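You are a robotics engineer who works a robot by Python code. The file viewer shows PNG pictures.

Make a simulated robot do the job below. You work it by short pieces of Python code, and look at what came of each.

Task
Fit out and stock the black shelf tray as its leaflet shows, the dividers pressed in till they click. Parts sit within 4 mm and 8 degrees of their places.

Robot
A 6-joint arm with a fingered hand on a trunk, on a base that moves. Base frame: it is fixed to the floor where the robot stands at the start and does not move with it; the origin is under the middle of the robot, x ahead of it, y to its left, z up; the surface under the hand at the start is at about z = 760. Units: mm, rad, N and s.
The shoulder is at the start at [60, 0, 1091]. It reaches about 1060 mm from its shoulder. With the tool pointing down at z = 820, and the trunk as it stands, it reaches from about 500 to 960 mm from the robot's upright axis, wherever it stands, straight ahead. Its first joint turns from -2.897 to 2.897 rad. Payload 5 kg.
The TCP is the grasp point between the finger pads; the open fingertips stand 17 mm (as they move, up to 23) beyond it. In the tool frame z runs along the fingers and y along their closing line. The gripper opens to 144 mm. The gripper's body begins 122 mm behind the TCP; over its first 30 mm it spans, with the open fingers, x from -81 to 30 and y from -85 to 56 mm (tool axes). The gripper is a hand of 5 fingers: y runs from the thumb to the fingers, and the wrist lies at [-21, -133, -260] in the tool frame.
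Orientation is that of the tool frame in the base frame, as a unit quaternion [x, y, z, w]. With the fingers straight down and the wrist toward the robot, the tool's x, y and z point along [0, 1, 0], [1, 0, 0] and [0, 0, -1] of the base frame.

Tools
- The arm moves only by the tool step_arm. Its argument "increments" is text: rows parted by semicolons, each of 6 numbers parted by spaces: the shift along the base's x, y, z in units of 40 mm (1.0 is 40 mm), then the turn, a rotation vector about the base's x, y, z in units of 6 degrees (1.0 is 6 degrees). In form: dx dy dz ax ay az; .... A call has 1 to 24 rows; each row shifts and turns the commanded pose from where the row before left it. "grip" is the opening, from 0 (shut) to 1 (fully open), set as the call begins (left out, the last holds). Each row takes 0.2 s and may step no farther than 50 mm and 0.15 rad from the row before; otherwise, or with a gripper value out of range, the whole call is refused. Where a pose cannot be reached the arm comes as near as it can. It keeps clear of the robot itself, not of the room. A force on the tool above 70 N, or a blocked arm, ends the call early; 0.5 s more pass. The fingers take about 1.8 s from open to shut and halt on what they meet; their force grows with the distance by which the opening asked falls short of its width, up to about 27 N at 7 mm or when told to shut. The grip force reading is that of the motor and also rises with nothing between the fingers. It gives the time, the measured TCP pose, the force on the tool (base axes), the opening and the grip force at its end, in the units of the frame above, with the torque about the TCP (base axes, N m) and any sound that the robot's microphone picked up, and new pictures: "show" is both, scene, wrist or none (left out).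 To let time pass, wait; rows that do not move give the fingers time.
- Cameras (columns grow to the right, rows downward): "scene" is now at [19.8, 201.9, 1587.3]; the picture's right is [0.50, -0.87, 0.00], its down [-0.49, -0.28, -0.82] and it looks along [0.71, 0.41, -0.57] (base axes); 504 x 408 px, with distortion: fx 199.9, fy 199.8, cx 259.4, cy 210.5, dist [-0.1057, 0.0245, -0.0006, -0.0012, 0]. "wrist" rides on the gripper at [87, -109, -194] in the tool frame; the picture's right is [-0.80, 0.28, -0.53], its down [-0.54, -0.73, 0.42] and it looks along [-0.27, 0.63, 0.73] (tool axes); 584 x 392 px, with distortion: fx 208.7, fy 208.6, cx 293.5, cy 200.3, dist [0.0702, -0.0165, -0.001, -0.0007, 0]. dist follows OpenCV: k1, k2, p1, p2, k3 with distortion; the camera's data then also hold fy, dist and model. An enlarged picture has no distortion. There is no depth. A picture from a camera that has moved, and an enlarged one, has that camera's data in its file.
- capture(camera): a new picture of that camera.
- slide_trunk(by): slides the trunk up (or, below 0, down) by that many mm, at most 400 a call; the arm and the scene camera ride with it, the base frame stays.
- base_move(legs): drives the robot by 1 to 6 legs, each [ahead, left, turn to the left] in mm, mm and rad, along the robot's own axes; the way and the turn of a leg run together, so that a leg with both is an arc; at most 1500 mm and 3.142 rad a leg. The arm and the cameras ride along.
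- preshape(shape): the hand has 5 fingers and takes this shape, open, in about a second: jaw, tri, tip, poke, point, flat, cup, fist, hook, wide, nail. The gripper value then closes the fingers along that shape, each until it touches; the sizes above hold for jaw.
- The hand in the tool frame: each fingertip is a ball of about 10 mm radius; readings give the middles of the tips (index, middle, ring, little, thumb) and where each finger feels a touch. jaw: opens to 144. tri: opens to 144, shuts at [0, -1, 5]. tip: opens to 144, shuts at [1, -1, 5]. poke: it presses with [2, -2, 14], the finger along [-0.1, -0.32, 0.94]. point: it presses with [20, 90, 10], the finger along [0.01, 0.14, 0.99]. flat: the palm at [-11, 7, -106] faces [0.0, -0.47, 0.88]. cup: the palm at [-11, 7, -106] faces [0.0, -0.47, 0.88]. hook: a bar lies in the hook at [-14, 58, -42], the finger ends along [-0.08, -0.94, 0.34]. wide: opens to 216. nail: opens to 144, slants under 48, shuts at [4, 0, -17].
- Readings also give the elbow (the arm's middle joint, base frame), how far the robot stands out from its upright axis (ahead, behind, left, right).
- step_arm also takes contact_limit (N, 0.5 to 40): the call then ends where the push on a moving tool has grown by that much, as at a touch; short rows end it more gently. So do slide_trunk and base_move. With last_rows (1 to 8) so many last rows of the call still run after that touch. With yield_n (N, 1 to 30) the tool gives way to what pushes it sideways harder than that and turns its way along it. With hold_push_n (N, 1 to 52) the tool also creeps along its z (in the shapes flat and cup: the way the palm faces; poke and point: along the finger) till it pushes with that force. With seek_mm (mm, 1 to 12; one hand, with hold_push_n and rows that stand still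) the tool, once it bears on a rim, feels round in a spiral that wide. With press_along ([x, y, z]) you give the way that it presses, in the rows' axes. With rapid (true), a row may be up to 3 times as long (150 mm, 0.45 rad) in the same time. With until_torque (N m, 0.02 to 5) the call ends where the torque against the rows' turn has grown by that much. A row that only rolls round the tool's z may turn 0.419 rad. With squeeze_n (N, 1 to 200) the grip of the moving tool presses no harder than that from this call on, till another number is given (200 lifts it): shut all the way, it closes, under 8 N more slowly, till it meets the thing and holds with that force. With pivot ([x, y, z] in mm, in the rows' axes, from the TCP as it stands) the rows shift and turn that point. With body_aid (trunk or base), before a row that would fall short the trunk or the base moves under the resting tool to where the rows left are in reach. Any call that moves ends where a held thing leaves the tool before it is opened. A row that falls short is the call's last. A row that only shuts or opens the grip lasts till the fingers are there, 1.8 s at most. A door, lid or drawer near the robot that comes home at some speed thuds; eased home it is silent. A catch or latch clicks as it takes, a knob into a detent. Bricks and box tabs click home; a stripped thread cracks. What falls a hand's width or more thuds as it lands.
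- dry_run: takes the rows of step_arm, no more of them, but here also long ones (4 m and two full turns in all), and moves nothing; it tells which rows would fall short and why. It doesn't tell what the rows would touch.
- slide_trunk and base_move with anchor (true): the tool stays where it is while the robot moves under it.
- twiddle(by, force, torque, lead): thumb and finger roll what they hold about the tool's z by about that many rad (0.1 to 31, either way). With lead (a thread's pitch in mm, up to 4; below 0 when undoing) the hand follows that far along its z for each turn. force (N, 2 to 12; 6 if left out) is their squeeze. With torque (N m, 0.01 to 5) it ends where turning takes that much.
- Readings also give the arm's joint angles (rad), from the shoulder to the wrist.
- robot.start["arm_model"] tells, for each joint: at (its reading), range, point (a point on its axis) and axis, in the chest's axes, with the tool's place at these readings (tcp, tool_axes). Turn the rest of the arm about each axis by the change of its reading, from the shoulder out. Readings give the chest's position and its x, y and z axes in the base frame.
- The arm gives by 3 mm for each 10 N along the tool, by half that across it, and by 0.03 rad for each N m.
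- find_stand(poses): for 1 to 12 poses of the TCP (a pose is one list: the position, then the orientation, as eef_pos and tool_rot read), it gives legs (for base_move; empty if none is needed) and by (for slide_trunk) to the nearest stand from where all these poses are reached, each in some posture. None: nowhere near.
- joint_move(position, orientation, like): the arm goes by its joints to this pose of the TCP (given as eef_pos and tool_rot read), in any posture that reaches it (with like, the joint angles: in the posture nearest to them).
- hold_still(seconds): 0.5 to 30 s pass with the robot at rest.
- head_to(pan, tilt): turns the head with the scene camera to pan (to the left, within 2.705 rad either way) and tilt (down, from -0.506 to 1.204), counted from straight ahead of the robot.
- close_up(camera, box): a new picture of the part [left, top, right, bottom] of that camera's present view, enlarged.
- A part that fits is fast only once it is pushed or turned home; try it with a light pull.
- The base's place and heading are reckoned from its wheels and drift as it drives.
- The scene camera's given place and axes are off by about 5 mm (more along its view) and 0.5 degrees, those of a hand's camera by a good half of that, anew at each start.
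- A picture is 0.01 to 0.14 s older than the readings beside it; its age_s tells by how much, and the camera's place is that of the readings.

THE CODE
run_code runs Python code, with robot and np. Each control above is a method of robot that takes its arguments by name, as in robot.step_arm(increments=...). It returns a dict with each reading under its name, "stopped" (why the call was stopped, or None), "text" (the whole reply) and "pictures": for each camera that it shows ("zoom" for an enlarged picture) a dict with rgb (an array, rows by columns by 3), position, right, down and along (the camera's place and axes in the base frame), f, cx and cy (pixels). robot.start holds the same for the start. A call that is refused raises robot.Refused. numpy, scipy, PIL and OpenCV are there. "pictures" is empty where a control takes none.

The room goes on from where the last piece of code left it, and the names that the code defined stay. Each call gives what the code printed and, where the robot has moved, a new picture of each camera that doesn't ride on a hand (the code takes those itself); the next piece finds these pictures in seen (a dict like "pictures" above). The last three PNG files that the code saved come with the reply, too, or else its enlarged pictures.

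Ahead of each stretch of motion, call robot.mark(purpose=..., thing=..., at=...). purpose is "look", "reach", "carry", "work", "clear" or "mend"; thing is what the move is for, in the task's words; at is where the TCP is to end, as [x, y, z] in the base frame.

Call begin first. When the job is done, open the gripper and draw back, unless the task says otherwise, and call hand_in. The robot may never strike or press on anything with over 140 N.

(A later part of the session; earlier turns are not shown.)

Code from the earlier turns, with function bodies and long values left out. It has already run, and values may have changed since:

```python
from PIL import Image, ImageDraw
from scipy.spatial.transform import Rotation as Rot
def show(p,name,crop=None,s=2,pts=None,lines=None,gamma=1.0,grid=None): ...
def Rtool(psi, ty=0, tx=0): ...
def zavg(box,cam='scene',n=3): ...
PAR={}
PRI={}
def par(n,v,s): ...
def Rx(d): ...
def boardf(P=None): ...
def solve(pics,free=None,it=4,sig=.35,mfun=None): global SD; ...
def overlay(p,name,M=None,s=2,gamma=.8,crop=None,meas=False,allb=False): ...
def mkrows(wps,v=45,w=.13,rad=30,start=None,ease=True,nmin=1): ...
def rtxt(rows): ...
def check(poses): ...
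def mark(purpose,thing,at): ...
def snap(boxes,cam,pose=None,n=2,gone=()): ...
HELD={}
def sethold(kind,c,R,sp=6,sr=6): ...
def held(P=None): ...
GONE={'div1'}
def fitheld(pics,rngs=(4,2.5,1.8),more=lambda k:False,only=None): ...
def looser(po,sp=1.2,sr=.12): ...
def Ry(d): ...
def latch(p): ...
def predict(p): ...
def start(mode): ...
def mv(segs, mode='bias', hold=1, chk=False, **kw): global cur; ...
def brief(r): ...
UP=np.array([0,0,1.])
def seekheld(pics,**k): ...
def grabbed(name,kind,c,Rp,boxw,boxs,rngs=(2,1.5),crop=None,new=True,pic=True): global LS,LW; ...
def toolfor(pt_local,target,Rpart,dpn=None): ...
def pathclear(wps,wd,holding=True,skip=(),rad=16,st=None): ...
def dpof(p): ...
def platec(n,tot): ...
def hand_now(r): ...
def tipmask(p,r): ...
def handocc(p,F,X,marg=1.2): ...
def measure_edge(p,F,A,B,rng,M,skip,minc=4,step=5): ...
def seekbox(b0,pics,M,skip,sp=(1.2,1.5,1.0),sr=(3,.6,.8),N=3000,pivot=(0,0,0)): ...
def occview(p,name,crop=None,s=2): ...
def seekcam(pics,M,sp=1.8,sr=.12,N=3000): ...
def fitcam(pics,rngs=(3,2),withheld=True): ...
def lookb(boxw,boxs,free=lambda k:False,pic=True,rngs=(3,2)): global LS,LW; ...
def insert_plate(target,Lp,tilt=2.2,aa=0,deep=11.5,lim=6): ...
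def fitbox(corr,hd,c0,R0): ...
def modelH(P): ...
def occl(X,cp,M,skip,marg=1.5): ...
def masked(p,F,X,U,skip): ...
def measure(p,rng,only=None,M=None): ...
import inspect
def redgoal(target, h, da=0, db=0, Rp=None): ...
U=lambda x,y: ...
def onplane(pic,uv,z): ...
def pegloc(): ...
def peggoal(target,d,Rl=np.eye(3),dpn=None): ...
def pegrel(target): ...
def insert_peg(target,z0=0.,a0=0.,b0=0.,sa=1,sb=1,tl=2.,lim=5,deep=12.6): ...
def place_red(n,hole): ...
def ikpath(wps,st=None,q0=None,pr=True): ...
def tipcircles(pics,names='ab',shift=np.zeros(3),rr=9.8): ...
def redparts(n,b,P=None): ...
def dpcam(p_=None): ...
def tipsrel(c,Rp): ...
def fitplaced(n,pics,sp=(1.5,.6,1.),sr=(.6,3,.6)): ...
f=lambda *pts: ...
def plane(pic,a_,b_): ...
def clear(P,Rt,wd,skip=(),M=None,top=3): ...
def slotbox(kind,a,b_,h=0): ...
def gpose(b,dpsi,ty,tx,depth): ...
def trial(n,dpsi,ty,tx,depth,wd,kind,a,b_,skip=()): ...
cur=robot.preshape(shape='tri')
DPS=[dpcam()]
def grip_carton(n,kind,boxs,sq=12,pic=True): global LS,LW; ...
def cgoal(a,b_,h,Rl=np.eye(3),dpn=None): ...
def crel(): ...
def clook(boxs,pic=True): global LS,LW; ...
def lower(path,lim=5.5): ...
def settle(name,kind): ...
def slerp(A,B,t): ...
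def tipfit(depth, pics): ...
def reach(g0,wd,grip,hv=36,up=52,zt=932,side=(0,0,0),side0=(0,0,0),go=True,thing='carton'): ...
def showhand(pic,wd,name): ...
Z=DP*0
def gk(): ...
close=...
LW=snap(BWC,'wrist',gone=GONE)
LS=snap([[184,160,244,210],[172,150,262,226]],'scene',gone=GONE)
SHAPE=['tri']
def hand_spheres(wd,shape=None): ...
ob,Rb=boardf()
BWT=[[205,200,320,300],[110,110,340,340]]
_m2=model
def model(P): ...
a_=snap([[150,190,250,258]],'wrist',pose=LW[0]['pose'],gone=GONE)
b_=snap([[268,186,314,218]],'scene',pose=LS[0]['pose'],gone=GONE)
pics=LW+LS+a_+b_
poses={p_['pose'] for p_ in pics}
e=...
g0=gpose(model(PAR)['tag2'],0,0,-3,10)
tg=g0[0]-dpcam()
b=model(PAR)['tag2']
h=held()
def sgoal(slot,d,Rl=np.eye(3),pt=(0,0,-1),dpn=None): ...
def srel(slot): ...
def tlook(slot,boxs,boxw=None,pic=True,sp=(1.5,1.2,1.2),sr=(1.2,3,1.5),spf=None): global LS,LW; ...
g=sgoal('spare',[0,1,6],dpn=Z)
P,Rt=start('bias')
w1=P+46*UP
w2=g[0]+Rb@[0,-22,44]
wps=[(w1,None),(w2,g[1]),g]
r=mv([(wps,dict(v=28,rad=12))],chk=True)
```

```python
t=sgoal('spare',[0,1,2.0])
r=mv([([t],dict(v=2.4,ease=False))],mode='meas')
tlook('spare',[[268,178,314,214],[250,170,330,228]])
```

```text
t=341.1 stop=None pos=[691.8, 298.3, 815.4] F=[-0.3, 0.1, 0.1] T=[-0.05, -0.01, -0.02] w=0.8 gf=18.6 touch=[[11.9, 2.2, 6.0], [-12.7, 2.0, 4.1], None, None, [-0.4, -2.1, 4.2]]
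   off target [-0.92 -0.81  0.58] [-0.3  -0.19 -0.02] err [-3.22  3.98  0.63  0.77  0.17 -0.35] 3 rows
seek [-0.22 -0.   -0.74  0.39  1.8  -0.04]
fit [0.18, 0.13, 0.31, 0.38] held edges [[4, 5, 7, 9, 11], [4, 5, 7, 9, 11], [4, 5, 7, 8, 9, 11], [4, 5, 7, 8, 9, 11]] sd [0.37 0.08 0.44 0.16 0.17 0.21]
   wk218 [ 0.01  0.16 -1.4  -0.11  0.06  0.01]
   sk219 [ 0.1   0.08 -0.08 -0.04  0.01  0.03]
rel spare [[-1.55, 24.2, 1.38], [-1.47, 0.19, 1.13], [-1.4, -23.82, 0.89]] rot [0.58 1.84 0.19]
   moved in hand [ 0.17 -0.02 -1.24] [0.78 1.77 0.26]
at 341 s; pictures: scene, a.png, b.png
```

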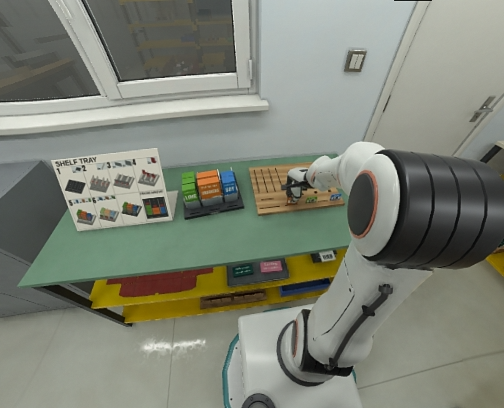

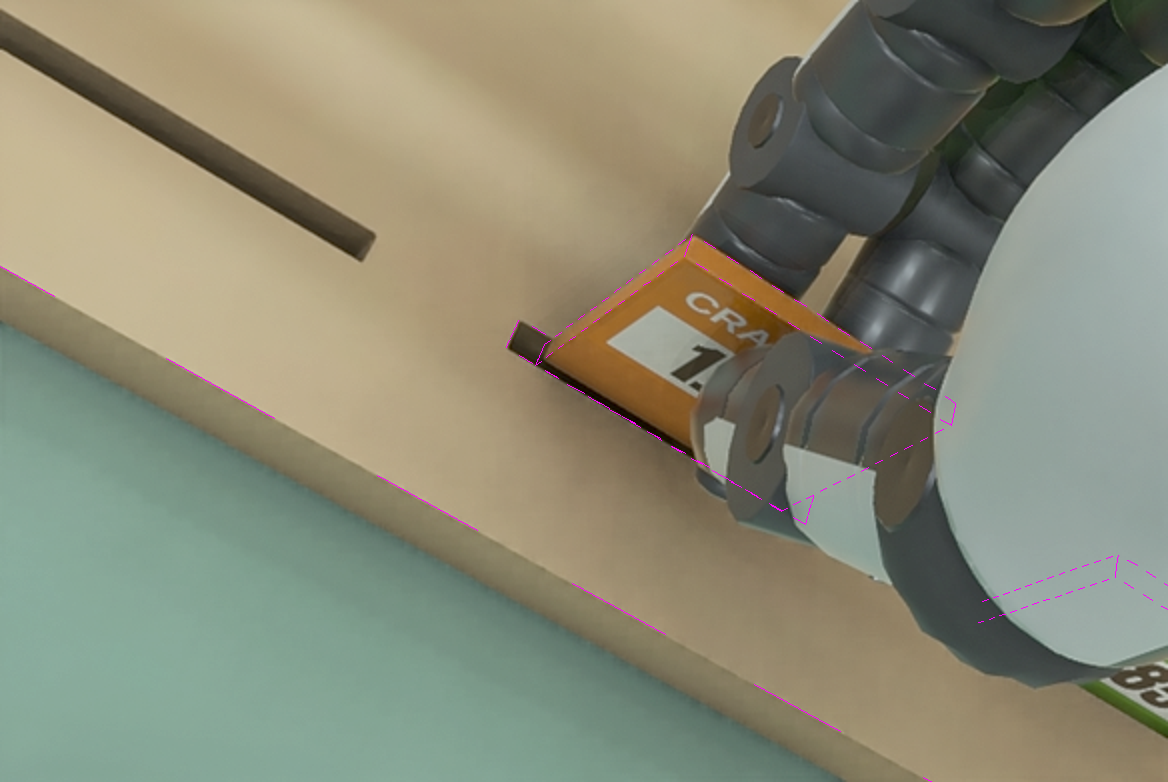

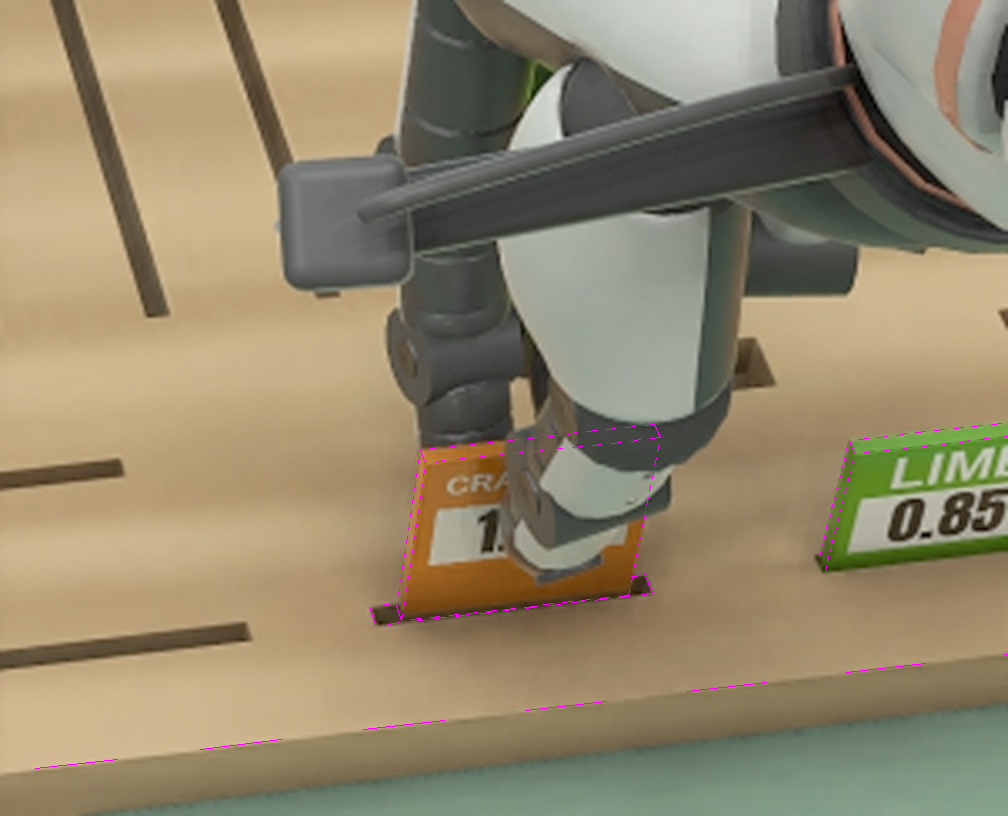

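```python
s=model(PAR)['spare'];Rp=s[1]@Rx(-.2)@Ry(.1);sethold('g',s[0]+s[1]@[-.55,.2,2.2]+Rp[:,2]*22.1,Rp,.2,.2);latch(LW[0])
t1=sgoal('spare',[0,.2,.6]);t2=sgoal('spare',[0,.2,-3]);t3=sgoal('spare',[0,.2,-10.4])
r=mv([([t1],dict(v=1.8,ease=False)),([t2],dict(v=1.3,ease=False)),([t3],dict(v=2.6,ease=False))],mode='meas',contact_limit=3.5)
tlook('spare',[[268,178,314,214],[250,170,330,228]],spf=(.5,.7))
```

```text
t=342.8 stop=None pos=[690.9, 297.6, 803.2] F=[-0.5, 0.6, 1.9] T=[-0.03, -0.02, -0.01] w=1.1 gf=17.9 touch=[[12.0, 2.0, 5.6], [-13.6, 2.0, 3.9], None, None, [-1.5, -2.1, 4.0]]
   off target [-1.4 -0.7  0.4] [ 0.4  -0.28  0.02] err [-4.62  3.28  1.03  1.17 -0.11 -0.33] 8 rows
fit [0.15, 0.12, 0.3, 0.43] held edges [[5, 7, 9, 11], [5, 7, 9, 11], [5, 7, 9, 11], [5, 7, 9, 11]] sd [0.32 0.1  0.35 0.22 0.56 0.32]
   sk221 [ 0.12  0.06 -0.01 -0.02  0.01  0.02]
   wk220 [ 0.81 -0.82 -0.48 -0.07 -0.02 -0.05]
rel spare [[0.18, 24.07, -9.77], [0.13, 0.06, -9.67], [0.08, -23.95, -9.56]] rot [-0.24 -0.63 -0.11]
   moved in hand [-0.15 -0.68  0.01] [-0.43 -0.15 -0.06]
at 343 s; pictures: scene, a.png, b.png
```

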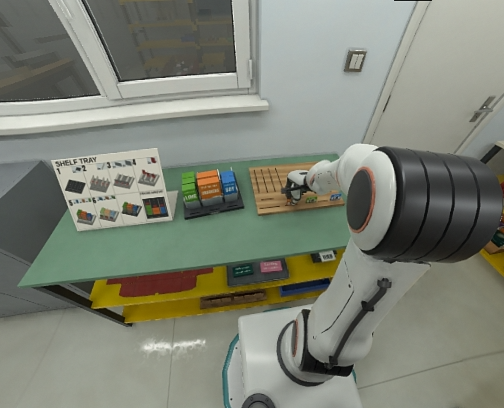

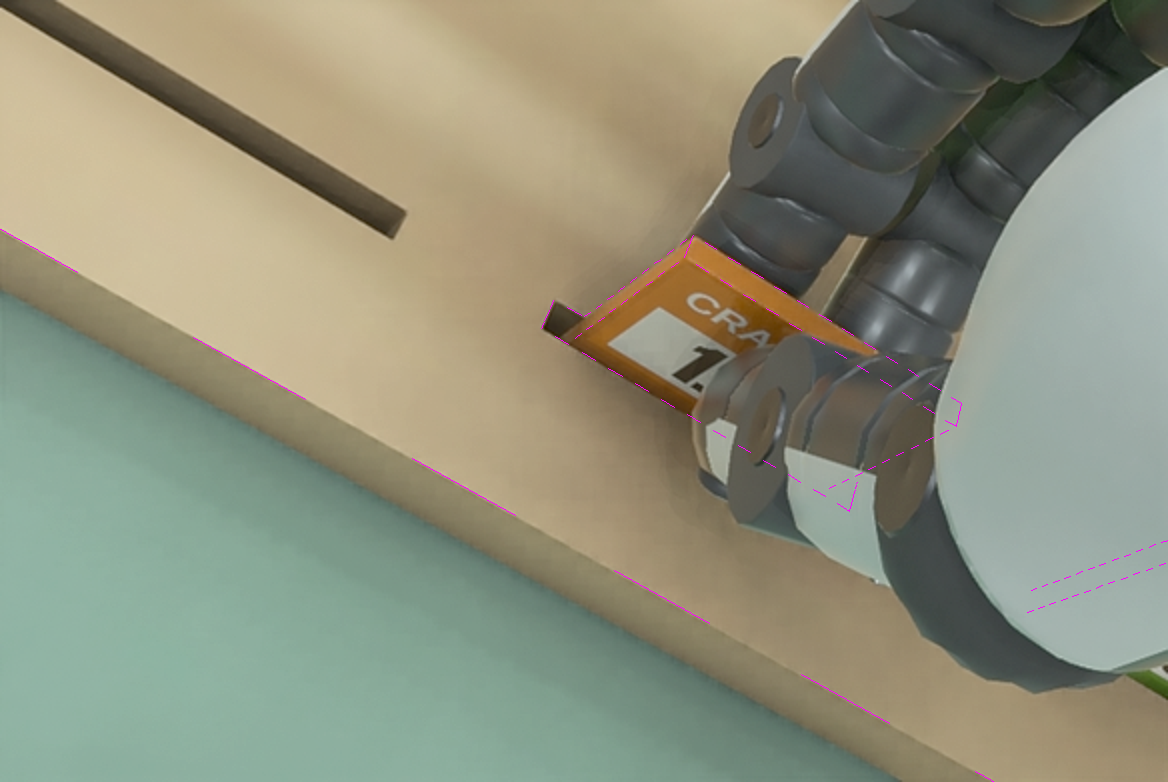

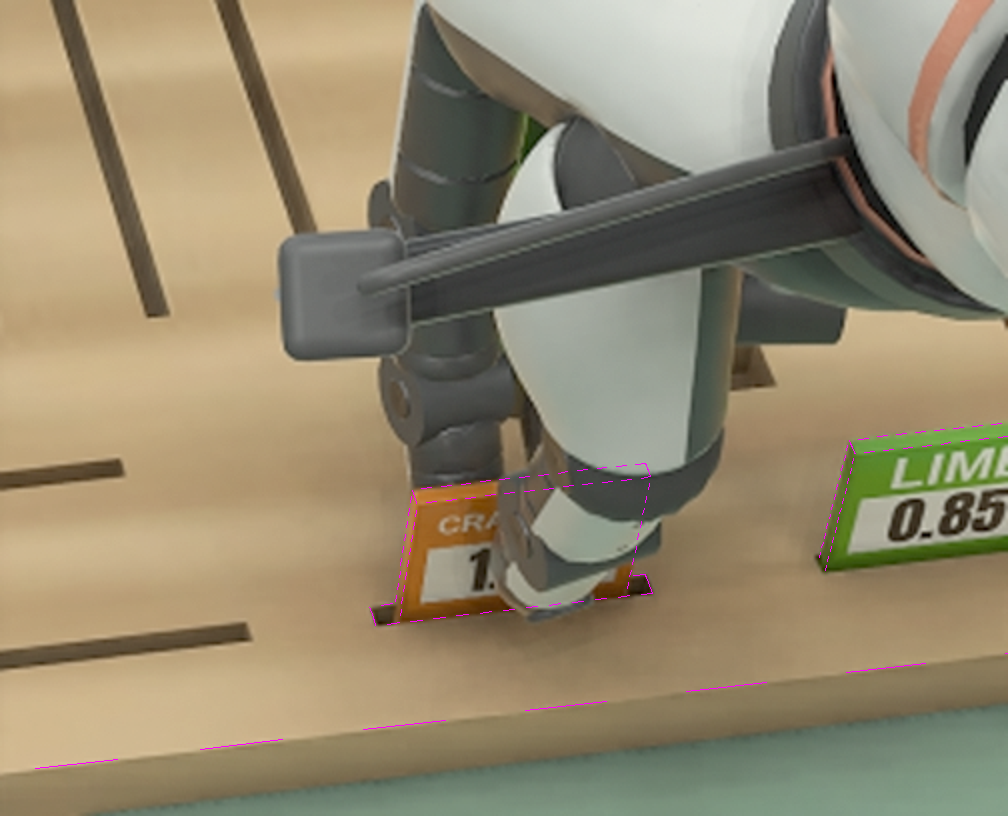

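```python
mark('clear','crackers price tag',np.array(cur['eef_pos'])+35*UP)
close(0.13)
PAR['tag2a']=-135.5;PAR['tag2b']=45.3;PRI['tag2a']=(-135.5,1.5);PRI['tag2b']=(45.3,1.5);GONE.discard('tag2')
DP=np.mean(DPS[-4:],0);M=model(PAR);gT=gpose(M['tag2'],-90,16,-1.5,7.5)
P,Rt=start('bias');hov=gT[0]-DP+36*UP
wps=[(P+30*UP,None),(hov+6*UP,slerp(Rt,gT[1],.6)),(hov,gT[1])]
pathclear([(w+DP,r_) for w,r_ in wps],19,holding=False,rad=14,st=[P+DP,Rt])
rows,poses=mkrows(wps,start=[P,Rt],v=40,w=.125,rad=14);print(len(rows));check(poses);print(robot.dry_run(increments=rtxt(rows))['text'])
```

```text
t=344.3 stop=None pos=[692.4, 297.8, 802.6] F=[-0.1, 0.0, 1.0] T=[0.01, 0.04, -0.03] w=20.3 gf=0.1 mean force=[-0.02, 0.17, 0.62]
hand [(7.5, 'tag2'), (20.0, 'board'), (40.3, 'tag1'), (130.9, 'tag3')] part []
15
ik err 0.0 min [-0.11 -0.03  2.03 -1.23  0.22 -1.03] max [0.29 0.14 2.24 0.66 1.16 1.97] step [0.04 0.04 0.04 0.48 0.11 0.6 ]
every row is in reach
fingertips at the last pose, as now bent (base frame): [[709.0, 282.0, 842.0], [686.0, 275.0, 835.0], [633.0, 292.0, 911.0], [615.0, 289.0, 917.0], [686.0, 316.0, 838.0]]
at 344 s; pictures: scene
```

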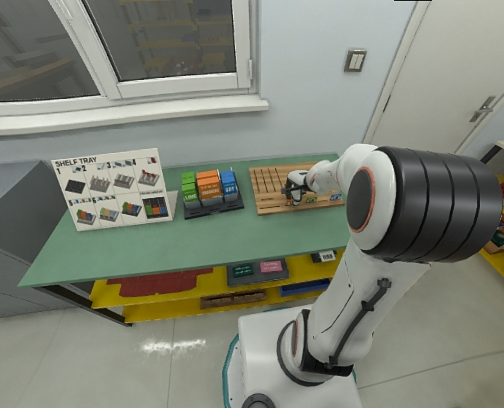

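```python
wps=[(P+30*UP,None),(hov+8*UP,Rtool(PAR['bth']-48,0,1)),(hov,gT[1])]
pathclear([(w+DP,r_) for w,r_ in wps],19,holding=False,rad=14,st=[P+DP,Rt])
mark('reach','crackers price tag, by its ends',gT[0]-DP)
r=mv([(wps,dict(v=40,w=.125,rad=14))],chk=True)
cur=robot.preshape(shape='tip');brief(cur);SHAPE[0]='tip'
p_=zavg([170,150,340,320],'wrist',2);show(p_,'a',s=2)
```

```text
hand [(7.5, 'tag2'), (20.1, 'board'), (40.5, 'tag1'), (130.5, 'tag3')] part []
ik err 0.0 min [-0.11  0.01  2.03 -1.19  0.3  -1.02] max [0.29 0.14 2.18 0.65 1.16 1.97] step [0.04 0.03 0.04 0.42 0.12 0.53]
t=348.7 stop=None pos=[690.9, 296.7, 841.9] F=[0.5, 0.9, 0.0] T=[0.01, 0.01, -0.02] w=20.5 gf=0.0
   off target [ 0.16 -0.52 -1.13] [-0.31  0.25 -0.09] err [-3.37  3.48 -0.57  0.09 -0.59 -0.32] 16 rows
t=349.6 stop=None pos=[690.8, 296.7, 842.2] F=[-0.1, 1.1, -0.5] T=[-0.01, 0.01, -0.03] w=136.7 gf=0.1
at 350 s; pictures: scene, a.png
```

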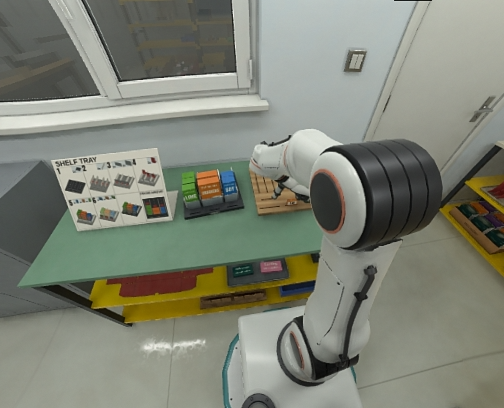

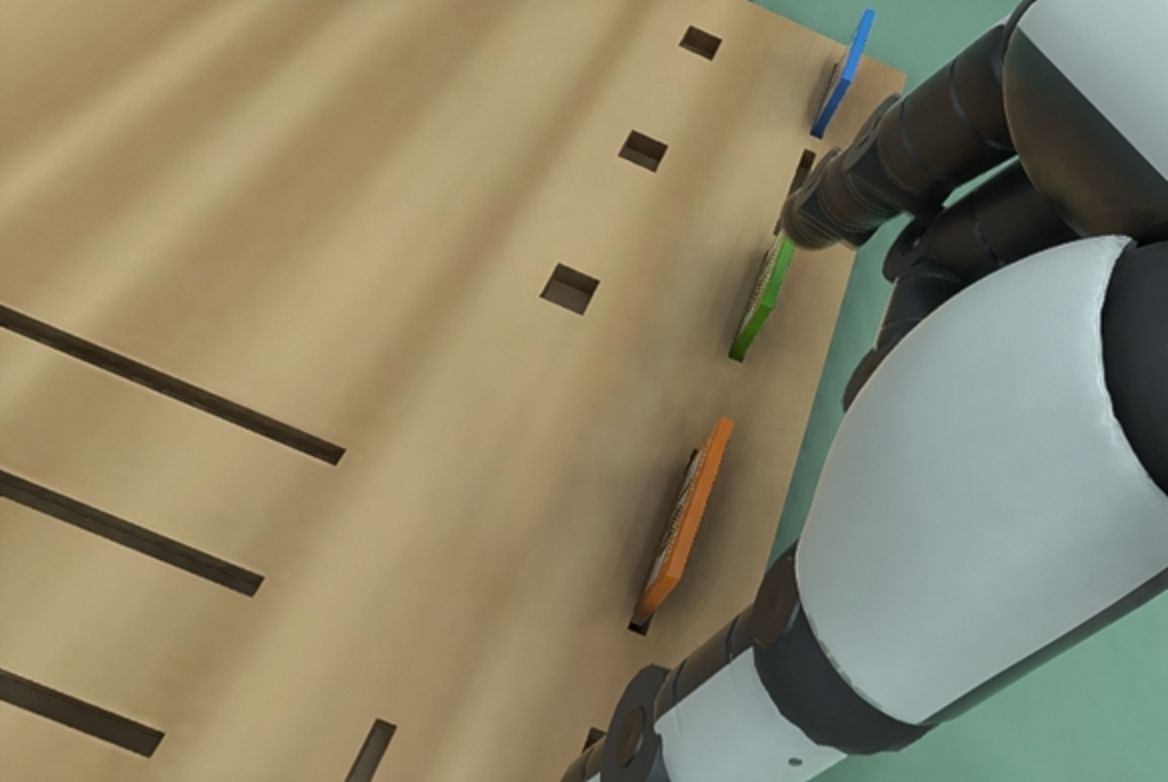

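```python
for k,v,s_ in(('bha',-74.8,1),('bhb',-90.4,1),('bhs',70.3,.5),('bhw',7.6,.4),('bda',50.4,1),('bdb',176.1,1),('bds',38.35,.3),('bdl',91.3,1),('bdw',2.7,.3),('b2a',-85.4,1),('b2b',145.7,1)): par(k,v,s_)
_m3=model
def model(P):
    M=_m3(P);ob,Rb=boardf(P)
    for i in range(3): M[f'bh{i}']=(ob+Rb@[P['bha'],P['bhb']+(1-i)*P['bhs'],0],Rb,np.array([P['bhw'],P['bhw'],0.]),'hole')
    for i in range(4): M[f'bd{i}']=(ob+Rb@[P['bda'],P['bdb']-i*P['bds'],0],Rb,np.array([P['bdl'],P['bdw'],0.]),'hole')
    M['bs2']=(ob+Rb@[P['b2a'],P['b2b'],0],Rb,np.array([P['spw'],P['spl'],0.]),'hole')
    return M
GONE.add('tag2')
BWE=[[235,205,335,305],[150,130,350,330]]
LW=snap(BWE,'wrist',gone=GONE);LS=snap([[268,186,314,218],[246,160,330,228]],'scene',gone=GONE);looser(LW[0]['pose'])
for p_ in LW+LS: tipmask(p_,cur)
seekcam(LW,model(PAR));poses={p_['pose'] for p_ in LW+LS}
for rng in(4,2.5,1.8):
    for p_ in LW+LS: measure(p_,rng,M=model(PAR))
    e=solve(LW+LS,free=lambda k:k[:2] in('bh','bd','b2') or (k.startswith('p_') and k[2:-2] in poses),mfun=model,it=3)
print(e,{k:round(PAR[k],2) for k in PAR if k[:2] in('bh','bd','b2')})
b=model(PAR)['tag2'];sethold('g',b[0]-5*UP,b[1],1,2);seekheld(LW+LS,sp=(1.2,1.2,.2),sr=(.3,3,.6));fitheld(LW+LS,(2,1.5));srel('spare')
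h=held();tipsrel(h[0]+h[1][:,2]*h[2][2],h[1])
overlay(LW[1],'a',M=modelH(PAR));overlay(LS[0],'b',M=modelH(PAR))
```

```text
[0.38, 0.08, 0.18, 0.18] {'bha': np.float64(-75.43), 'bhb': np.float64(-90.45), 'bhs': np.float64(70.47), 'bhw': np.float64(7.68), 'bda': np.float64(50.37), 'bdb': np.float64(175.69), 'bds': np.float64(38.22), 'bdl': np.float64(91.33), 'bdw': np.float64(2.68), 'b2a': np.float64(-85.13), 'b2b': np.float64(145.59)}
seek [-0.16 -0.22 -0.05 -0.25 -0.19 -0.11]
fit [0.34, 0.08, 0.24, 0.2] held edges [[1, 3, 5, 7, 9, 10, 11], [5, 7, 9, 10, 11], [3, 5, 7, 8, 11], [5, 7, 8, 9, 11]] sd [0.06 0.1  0.16 0.21 0.18 0.1 ]
   sk223 [ 0.01  0.   -0.09  0.01  0.02 -0.02]
   wk222 [ 0.33 -0.71  0.81 -0.07  0.06 -0.08]
rel spare [[-0.14, 23.71, -10.34], [-0.18, -0.3, -10.23], [-0.22, -24.31, -10.11]] rot [-0.27  0.06 -0.1 ]
index [  1.34 -81.26  30.63]
middle [-31.3    5.96  90.85]
thumb [-0.8  79.76 28.7 ]
at 350 s; pictures: a.png, b.png
```

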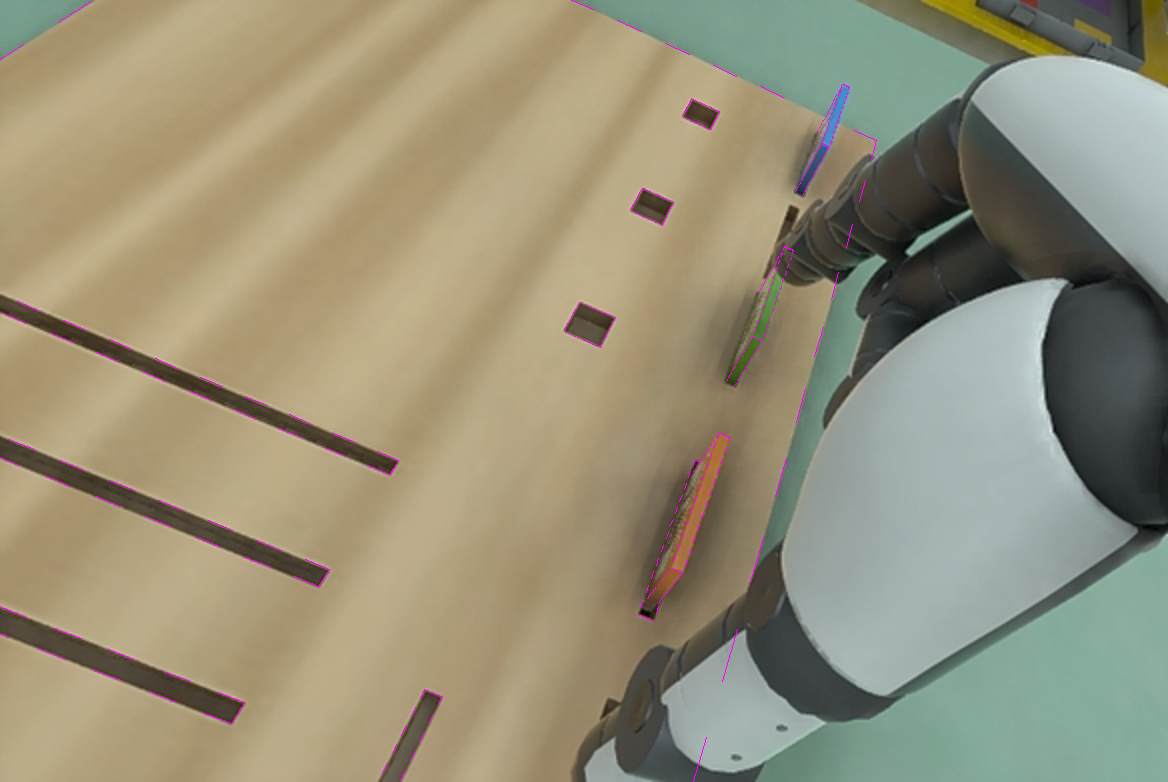

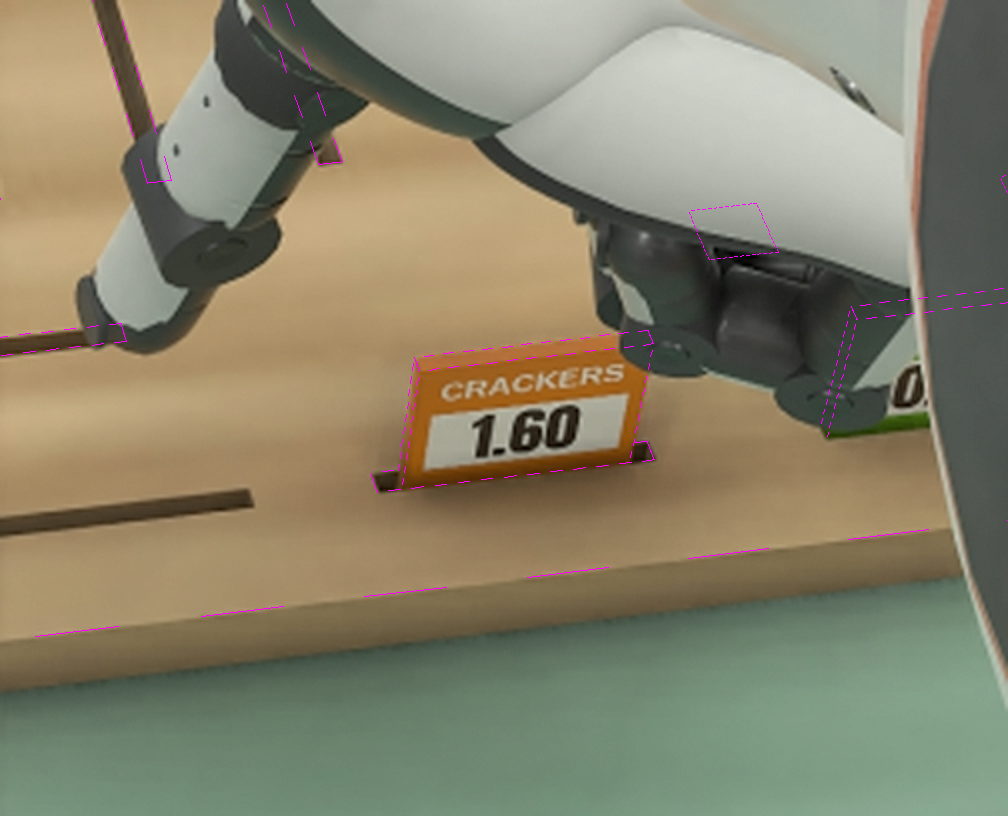

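```python
TB=held()
def tag_down(TB,depth,grip,slow=4):
    g=gpose(TB,-90,16,-1.3,depth);g=(g[0]+g[1]@[0,0,.4],g[1]);tg=g[0]-dpcam();P,Rt=start('meas')
    mid=tg+(depth+14)*UP
    return mv([([(mid,g[1])],dict(v=max(np.linalg.norm(mid-P)/slow+.01,1),ease=False)),([(tg,g[1])],dict(v=8))],mode='meas',grip=grip,hold=1)
def tag_check(TB,boxs):
    global LW,LS
    LW=snap(BWE,'wrist',gone=GONE);LS=snap(boxs,'scene',gone=GONE) if boxs else [];looser(LW[0]['pose'])
    for p_ in LW+LS: tipmask(p_,cur)
    sethold('g',TB[0],TB[1],.2,.3);seekcam(LW,modelH(PAR));fitheld(LW+LS,(3,2));h=held();print(cur['fingertips'][0],cur['fingertips'][4])
    tipsrel(h[0]+h[1][:,2]*h[2][2],h[1]);HELD['dp']=dpcam();tipcircles([LW[0]]+LS[:1])
r=tag_down(TB,8.5,0.405,slow=5)
tag_check(TB,[[268,186,314,218]])
```

```text
t=352.4 stop=None pos=[691.1, 297.0, 804.4] F=[-0.6, 0.5, 0.4] T=[-0.01, 0.01, -0.01] w=58.6 gf=0.2
   off target [ 0.25 -0.64 -0.21] [ 0.02 -0.19  0.01] err [-3.22  2.84 -0.48  0.11 -0.77 -0.31] 11 rows
fit [0.39, 0.12, 0.4] held edges [[1, 3, 5, 7, 9, 10, 11], [3, 5, 7, 9, 10, 11], [3, 5, 9, 11]] sd [0.07 0.13 0.14 0.17 0.18 0.09]
   sk225 [-0.03  0.01 -0.05  0.01  0.02 -0.  ]
   wk224 [-1.15 -1.19 -0.63  0.01  0.08 -0.08]
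[-0.4, 38.4, 4.5] [0.3, -39.7, 4.1]
index [ -0.52 -40.11  -8.27]
middle [-31.36   4.97  55.49]
thumb [ 0.62 37.98 -9.45]
at 352 s; pictures: scene, a.png, b.png
```

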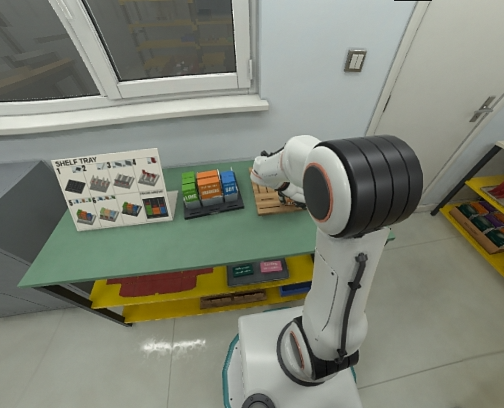

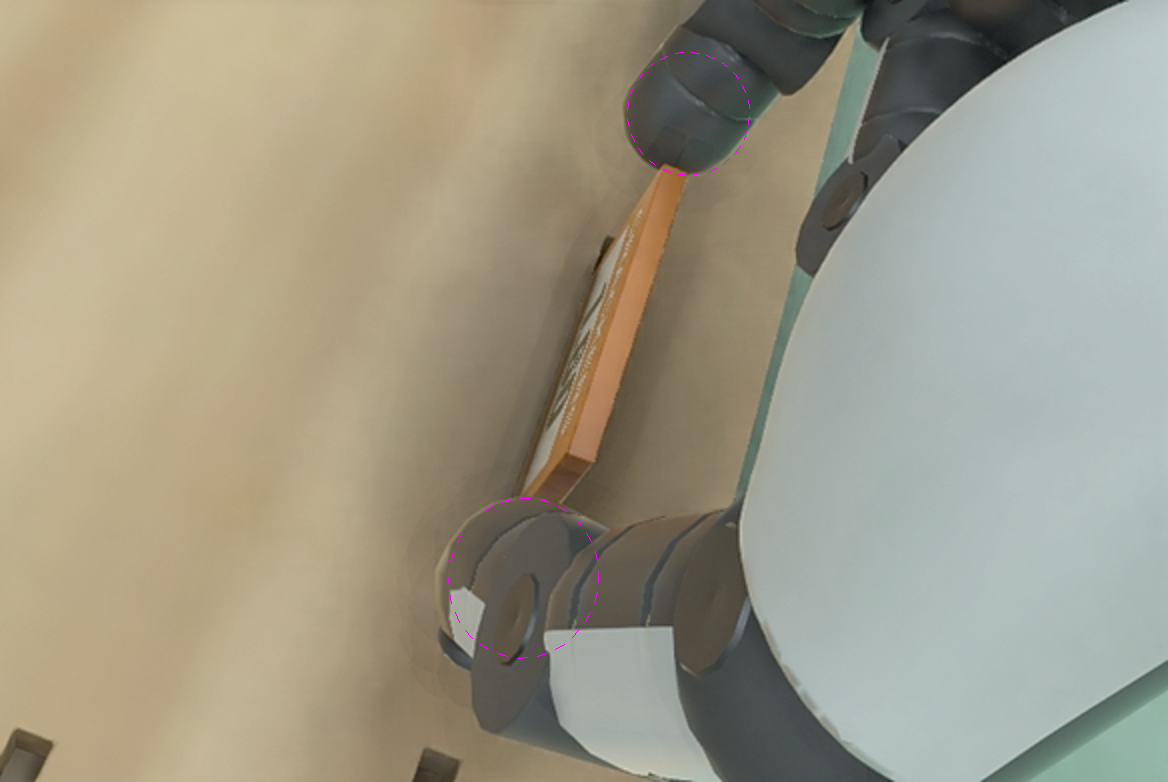

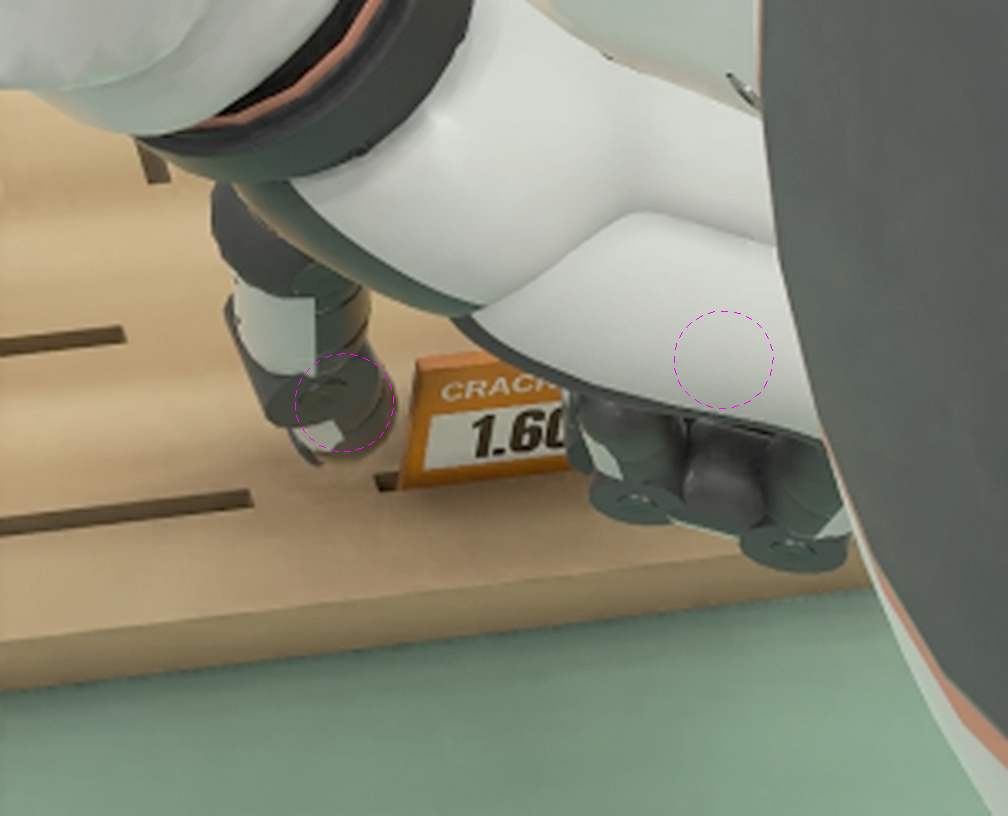

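```python
def tag_grip(TB,boxs,name):
    global LW,LS
    close(0.0,squeeze_n=20);print(cur['fingertips'][0],cur['fingertips'][4])
    LW=snap(BWE,'wrist',gone=GONE);LS=snap(boxs,'scene',gone=GONE) if boxs else [];looser(LW[0]['pose'])
    for p_ in LW+LS: tipmask(p_,cur)
    sethold('g',TB[0],TB[1],.6,1.5);seekcam(LW,modelH(PAR));seekheld(LW+LS,sp=(.8,.8,.15),sr=(.4,2,.8));h=held();sethold('g',h[0],h[1],.4,1);fitheld(LW+LS,(2,1.5));latch(LW[0]);h=held()
    print('moved',TB[1].T@(h[0]-TB[0]),np.degrees(Rot.from_matrix(TB[1].T@h[1]).as_rotvec()));tipsrel(h[0]+h[1][:,2]*h[2][2],h[1])
    overlay(LW[0],'c',M=modelH(PAR))
    P,Rt=start('meas');mark('carry',name+' price tag to its slot',sgoal(SL[name],[0,0,-10],dpn=Z)[0])
    r=mv([([(P+15*UP,None)],dict(v=5,ease=False))],mode='meas',hold=0,contact_limit=7);assert not r['stopped']
SL={'lime':'gslot1','crackers':'gslot2','soy':'gslot3'}
tag_grip(TB,[[268,186,314,218]],'crackers')
tlook('spare',[[268,182,314,218]],boxw=BWE,spf=(.5,1.));h=held();tipsrel(h[0]+h[1][:,2]*h[2][2],h[1])
```

```text
t=353.9 stop=None pos=[691.0, 297.1, 804.4] F=[0.1, 0.3, -1.0] T=[0.0, 0.0, 0.0] w=45.6 gf=20.5 mean force=[0.09, 0.03, 0.06] touch=[[1.3, 24.0, 4.6], None, None, None, [0.5, -23.2, 4.6]]
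[0.9, 31.4, 5.2] [-0.2, -31.0, 4.2]
seek [ 0.03 -2.02  0.12  1.07 -0.19 -0.18]
fit [0.48, 0.12, 0.26] held edges [[1, 5, 7, 10], [3, 5, 7, 10], [3, 5, 9, 11]] sd [0.11 0.16 0.18 0.21 0.28 0.17]
   sk227 [-0.04  0.07 -0.06  0.02  0.02  0.02]
   wk226 [-1.27 -1.18 -0.78 -0.01  0.04 -0.08]
moved [ 0.18 -1.86  0.26] [ 1.27  0.03 -0.22]
index [  1.02 -30.86  -8.64]
middle [-33.53   9.63  64.01]
thumb [ -0.17  31.52 -10.46]
t=354.9 stop=None pos=[690.2, 296.9, 820.5] F=[0.8, 0.9, -0.1] T=[-0.01, 0.02, 0.01] w=45.6 gf=19.9 touch=[[1.1, 25.6, 5.3], None, None, None, [0.5, -22.7, 3.9]]
   off target [-0.8 -0.2  1.1] [ 0.02 -0.11 -0.  ] err [-4.12  2.74  0.62  0.11 -0.77 -0.31] 3 rows
fit [0.27, 0.11, 0.49] held edges [[1, 5, 6, 7, 10], [5, 6, 7, 10], [4, 5, 9, 11]] sd [0.08 0.18 0.19 0.37 0.15 0.14]
   sk229 [-0.04  0.03 -0.09  0.01  0.01  0.02]
   wk228 [-0.33 -1.3  -0.19 -0.02  0.03  0.03]
rel spare [[-0.05, 22.51, 5.71], [-0.16, -1.5, 5.36], [-0.28, -25.5, 5.01]] rot [ 0.83 -0.16 -0.27]
   moved in hand [ 0.19 -0.16 -0.18] [-0.21 -0.22  0.03]
index [  0.86 -30.75  -8.54]
middle [-35.68   6.01  70.98]
thumb [ -0.29  31.63 -10.19]
at 355 s; pictures: scene, c.png, a.png, b.png
```

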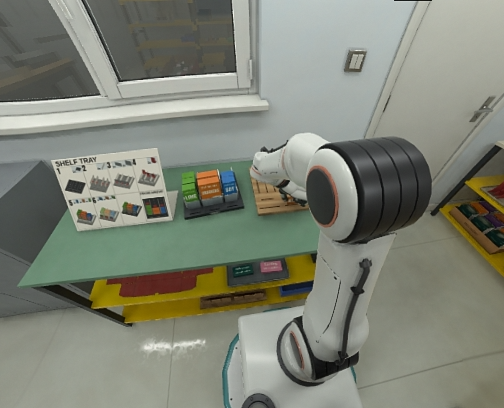

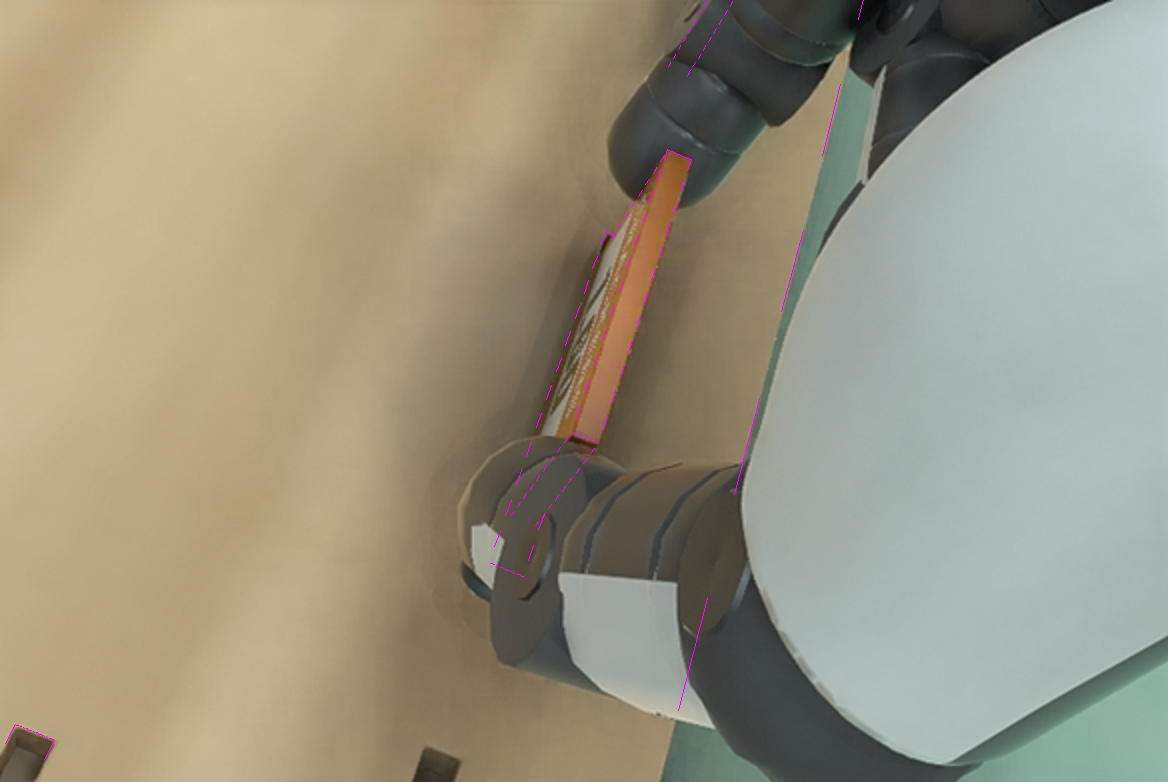

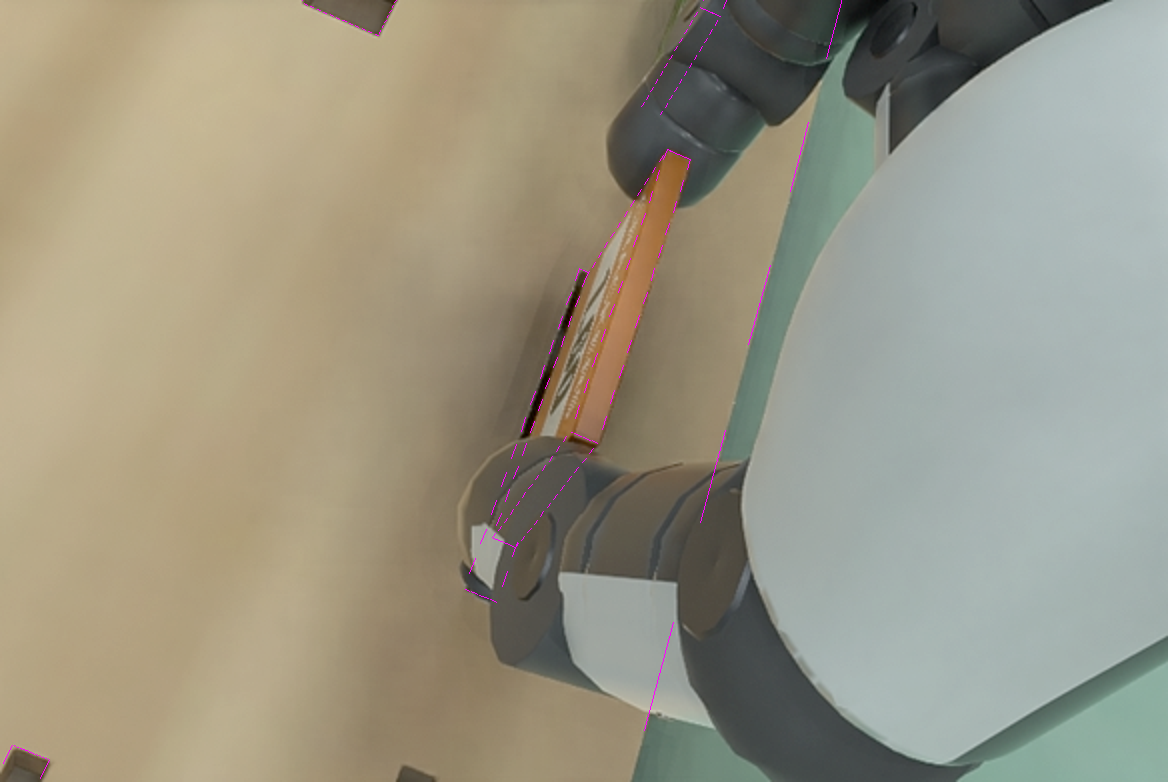

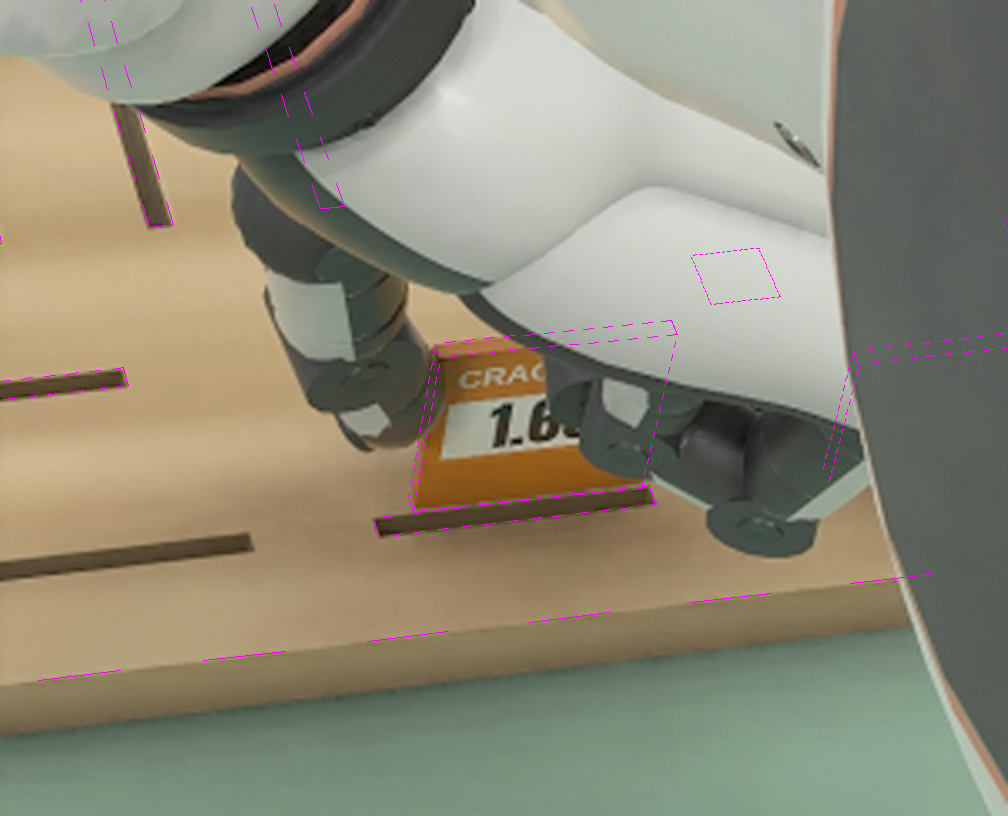

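```python
def tag_carry(slot,h=6):
    P,Rt=start('bias');g=sgoal(slot,[0,0,h],dpn=Z);w3=sgoal(slot,[-6,-14,h+24],dpn=Z);w2=sgoal('gslot3',[-26,-60,max(h+30,56 if slot!='gslot2' else 0)],dpn=Z)
    wps=[(P+np.array([0,0,22.])+Rb@[0,10,0],None),w2]
    if slot=='gslot1': wps.append(sgoal('gslot2',[-20,20,54],dpn=Z))
    wps+=[w3,g]
    pathclear(wps,48,rad=16)
    return wps
wps=tag_carry('gslot2')
r=mv([(wps,dict(v=40,rad=16))],chk=True)
tlook('gslot2',[[190,190,236,222]],boxw=BWE,spf=(.3,.8))
```

```text
hand [(22.6, 'P2'), (26.2, 'K2'), (27.8, 'P1'), (28.2, 'tag1')] part [(6.0, 'tray'), (13.7, 'board'), (28.1, 'P2'), (32.3, 'K2')]
ik err 0.0 min [-0.7   0.15  1.55 -1.21  1.15  1.98] max [-0.12  0.53  2.03 -1.18  1.63  2.04] step [0.08 0.06 0.09 0.01 0.06 0.02]
t=357.9 stop=None pos=[613.6, 629.9, 823.1] F=[0.2, 0.0, -0.8] T=[-0.04, 0.02, -0.02] w=45.6 gf=20.2 touch=[[0.4, 24.6, 5.5], None, None, None, [1.2, -22.6, 3.6]]
   off target [ 1.05 -0.73 -0.1 ] [-0.63 -0.69 -0.05] err [-2.29  3.02  0.39  0.03 -0.83 -0.29] 12 rows
fit [0.36, 0.39] held edges [[1, 5, 6, 7, 10], [5, 6, 7, 10], []] sd [0.07 0.19 0.25 0.58 0.25 0.15]
   wk230 [ 0.02  0.93 -1.52 -0.03  0.04 -0.  ]
   sk231 [0. 0. 0. 0. 0. 0.]
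rel gslot2 [[0.13, 22.05, 5.21], [0.08, -1.96, 5.78], [0.02, -25.96, 6.35]] rot [-1.36 -0.57 -0.13]
   moved in hand [ 0.4  -0.21 -0.04] [-0.69 -0.16 -0.11]
at 358 s; pictures: scene, a.png, b.png
```

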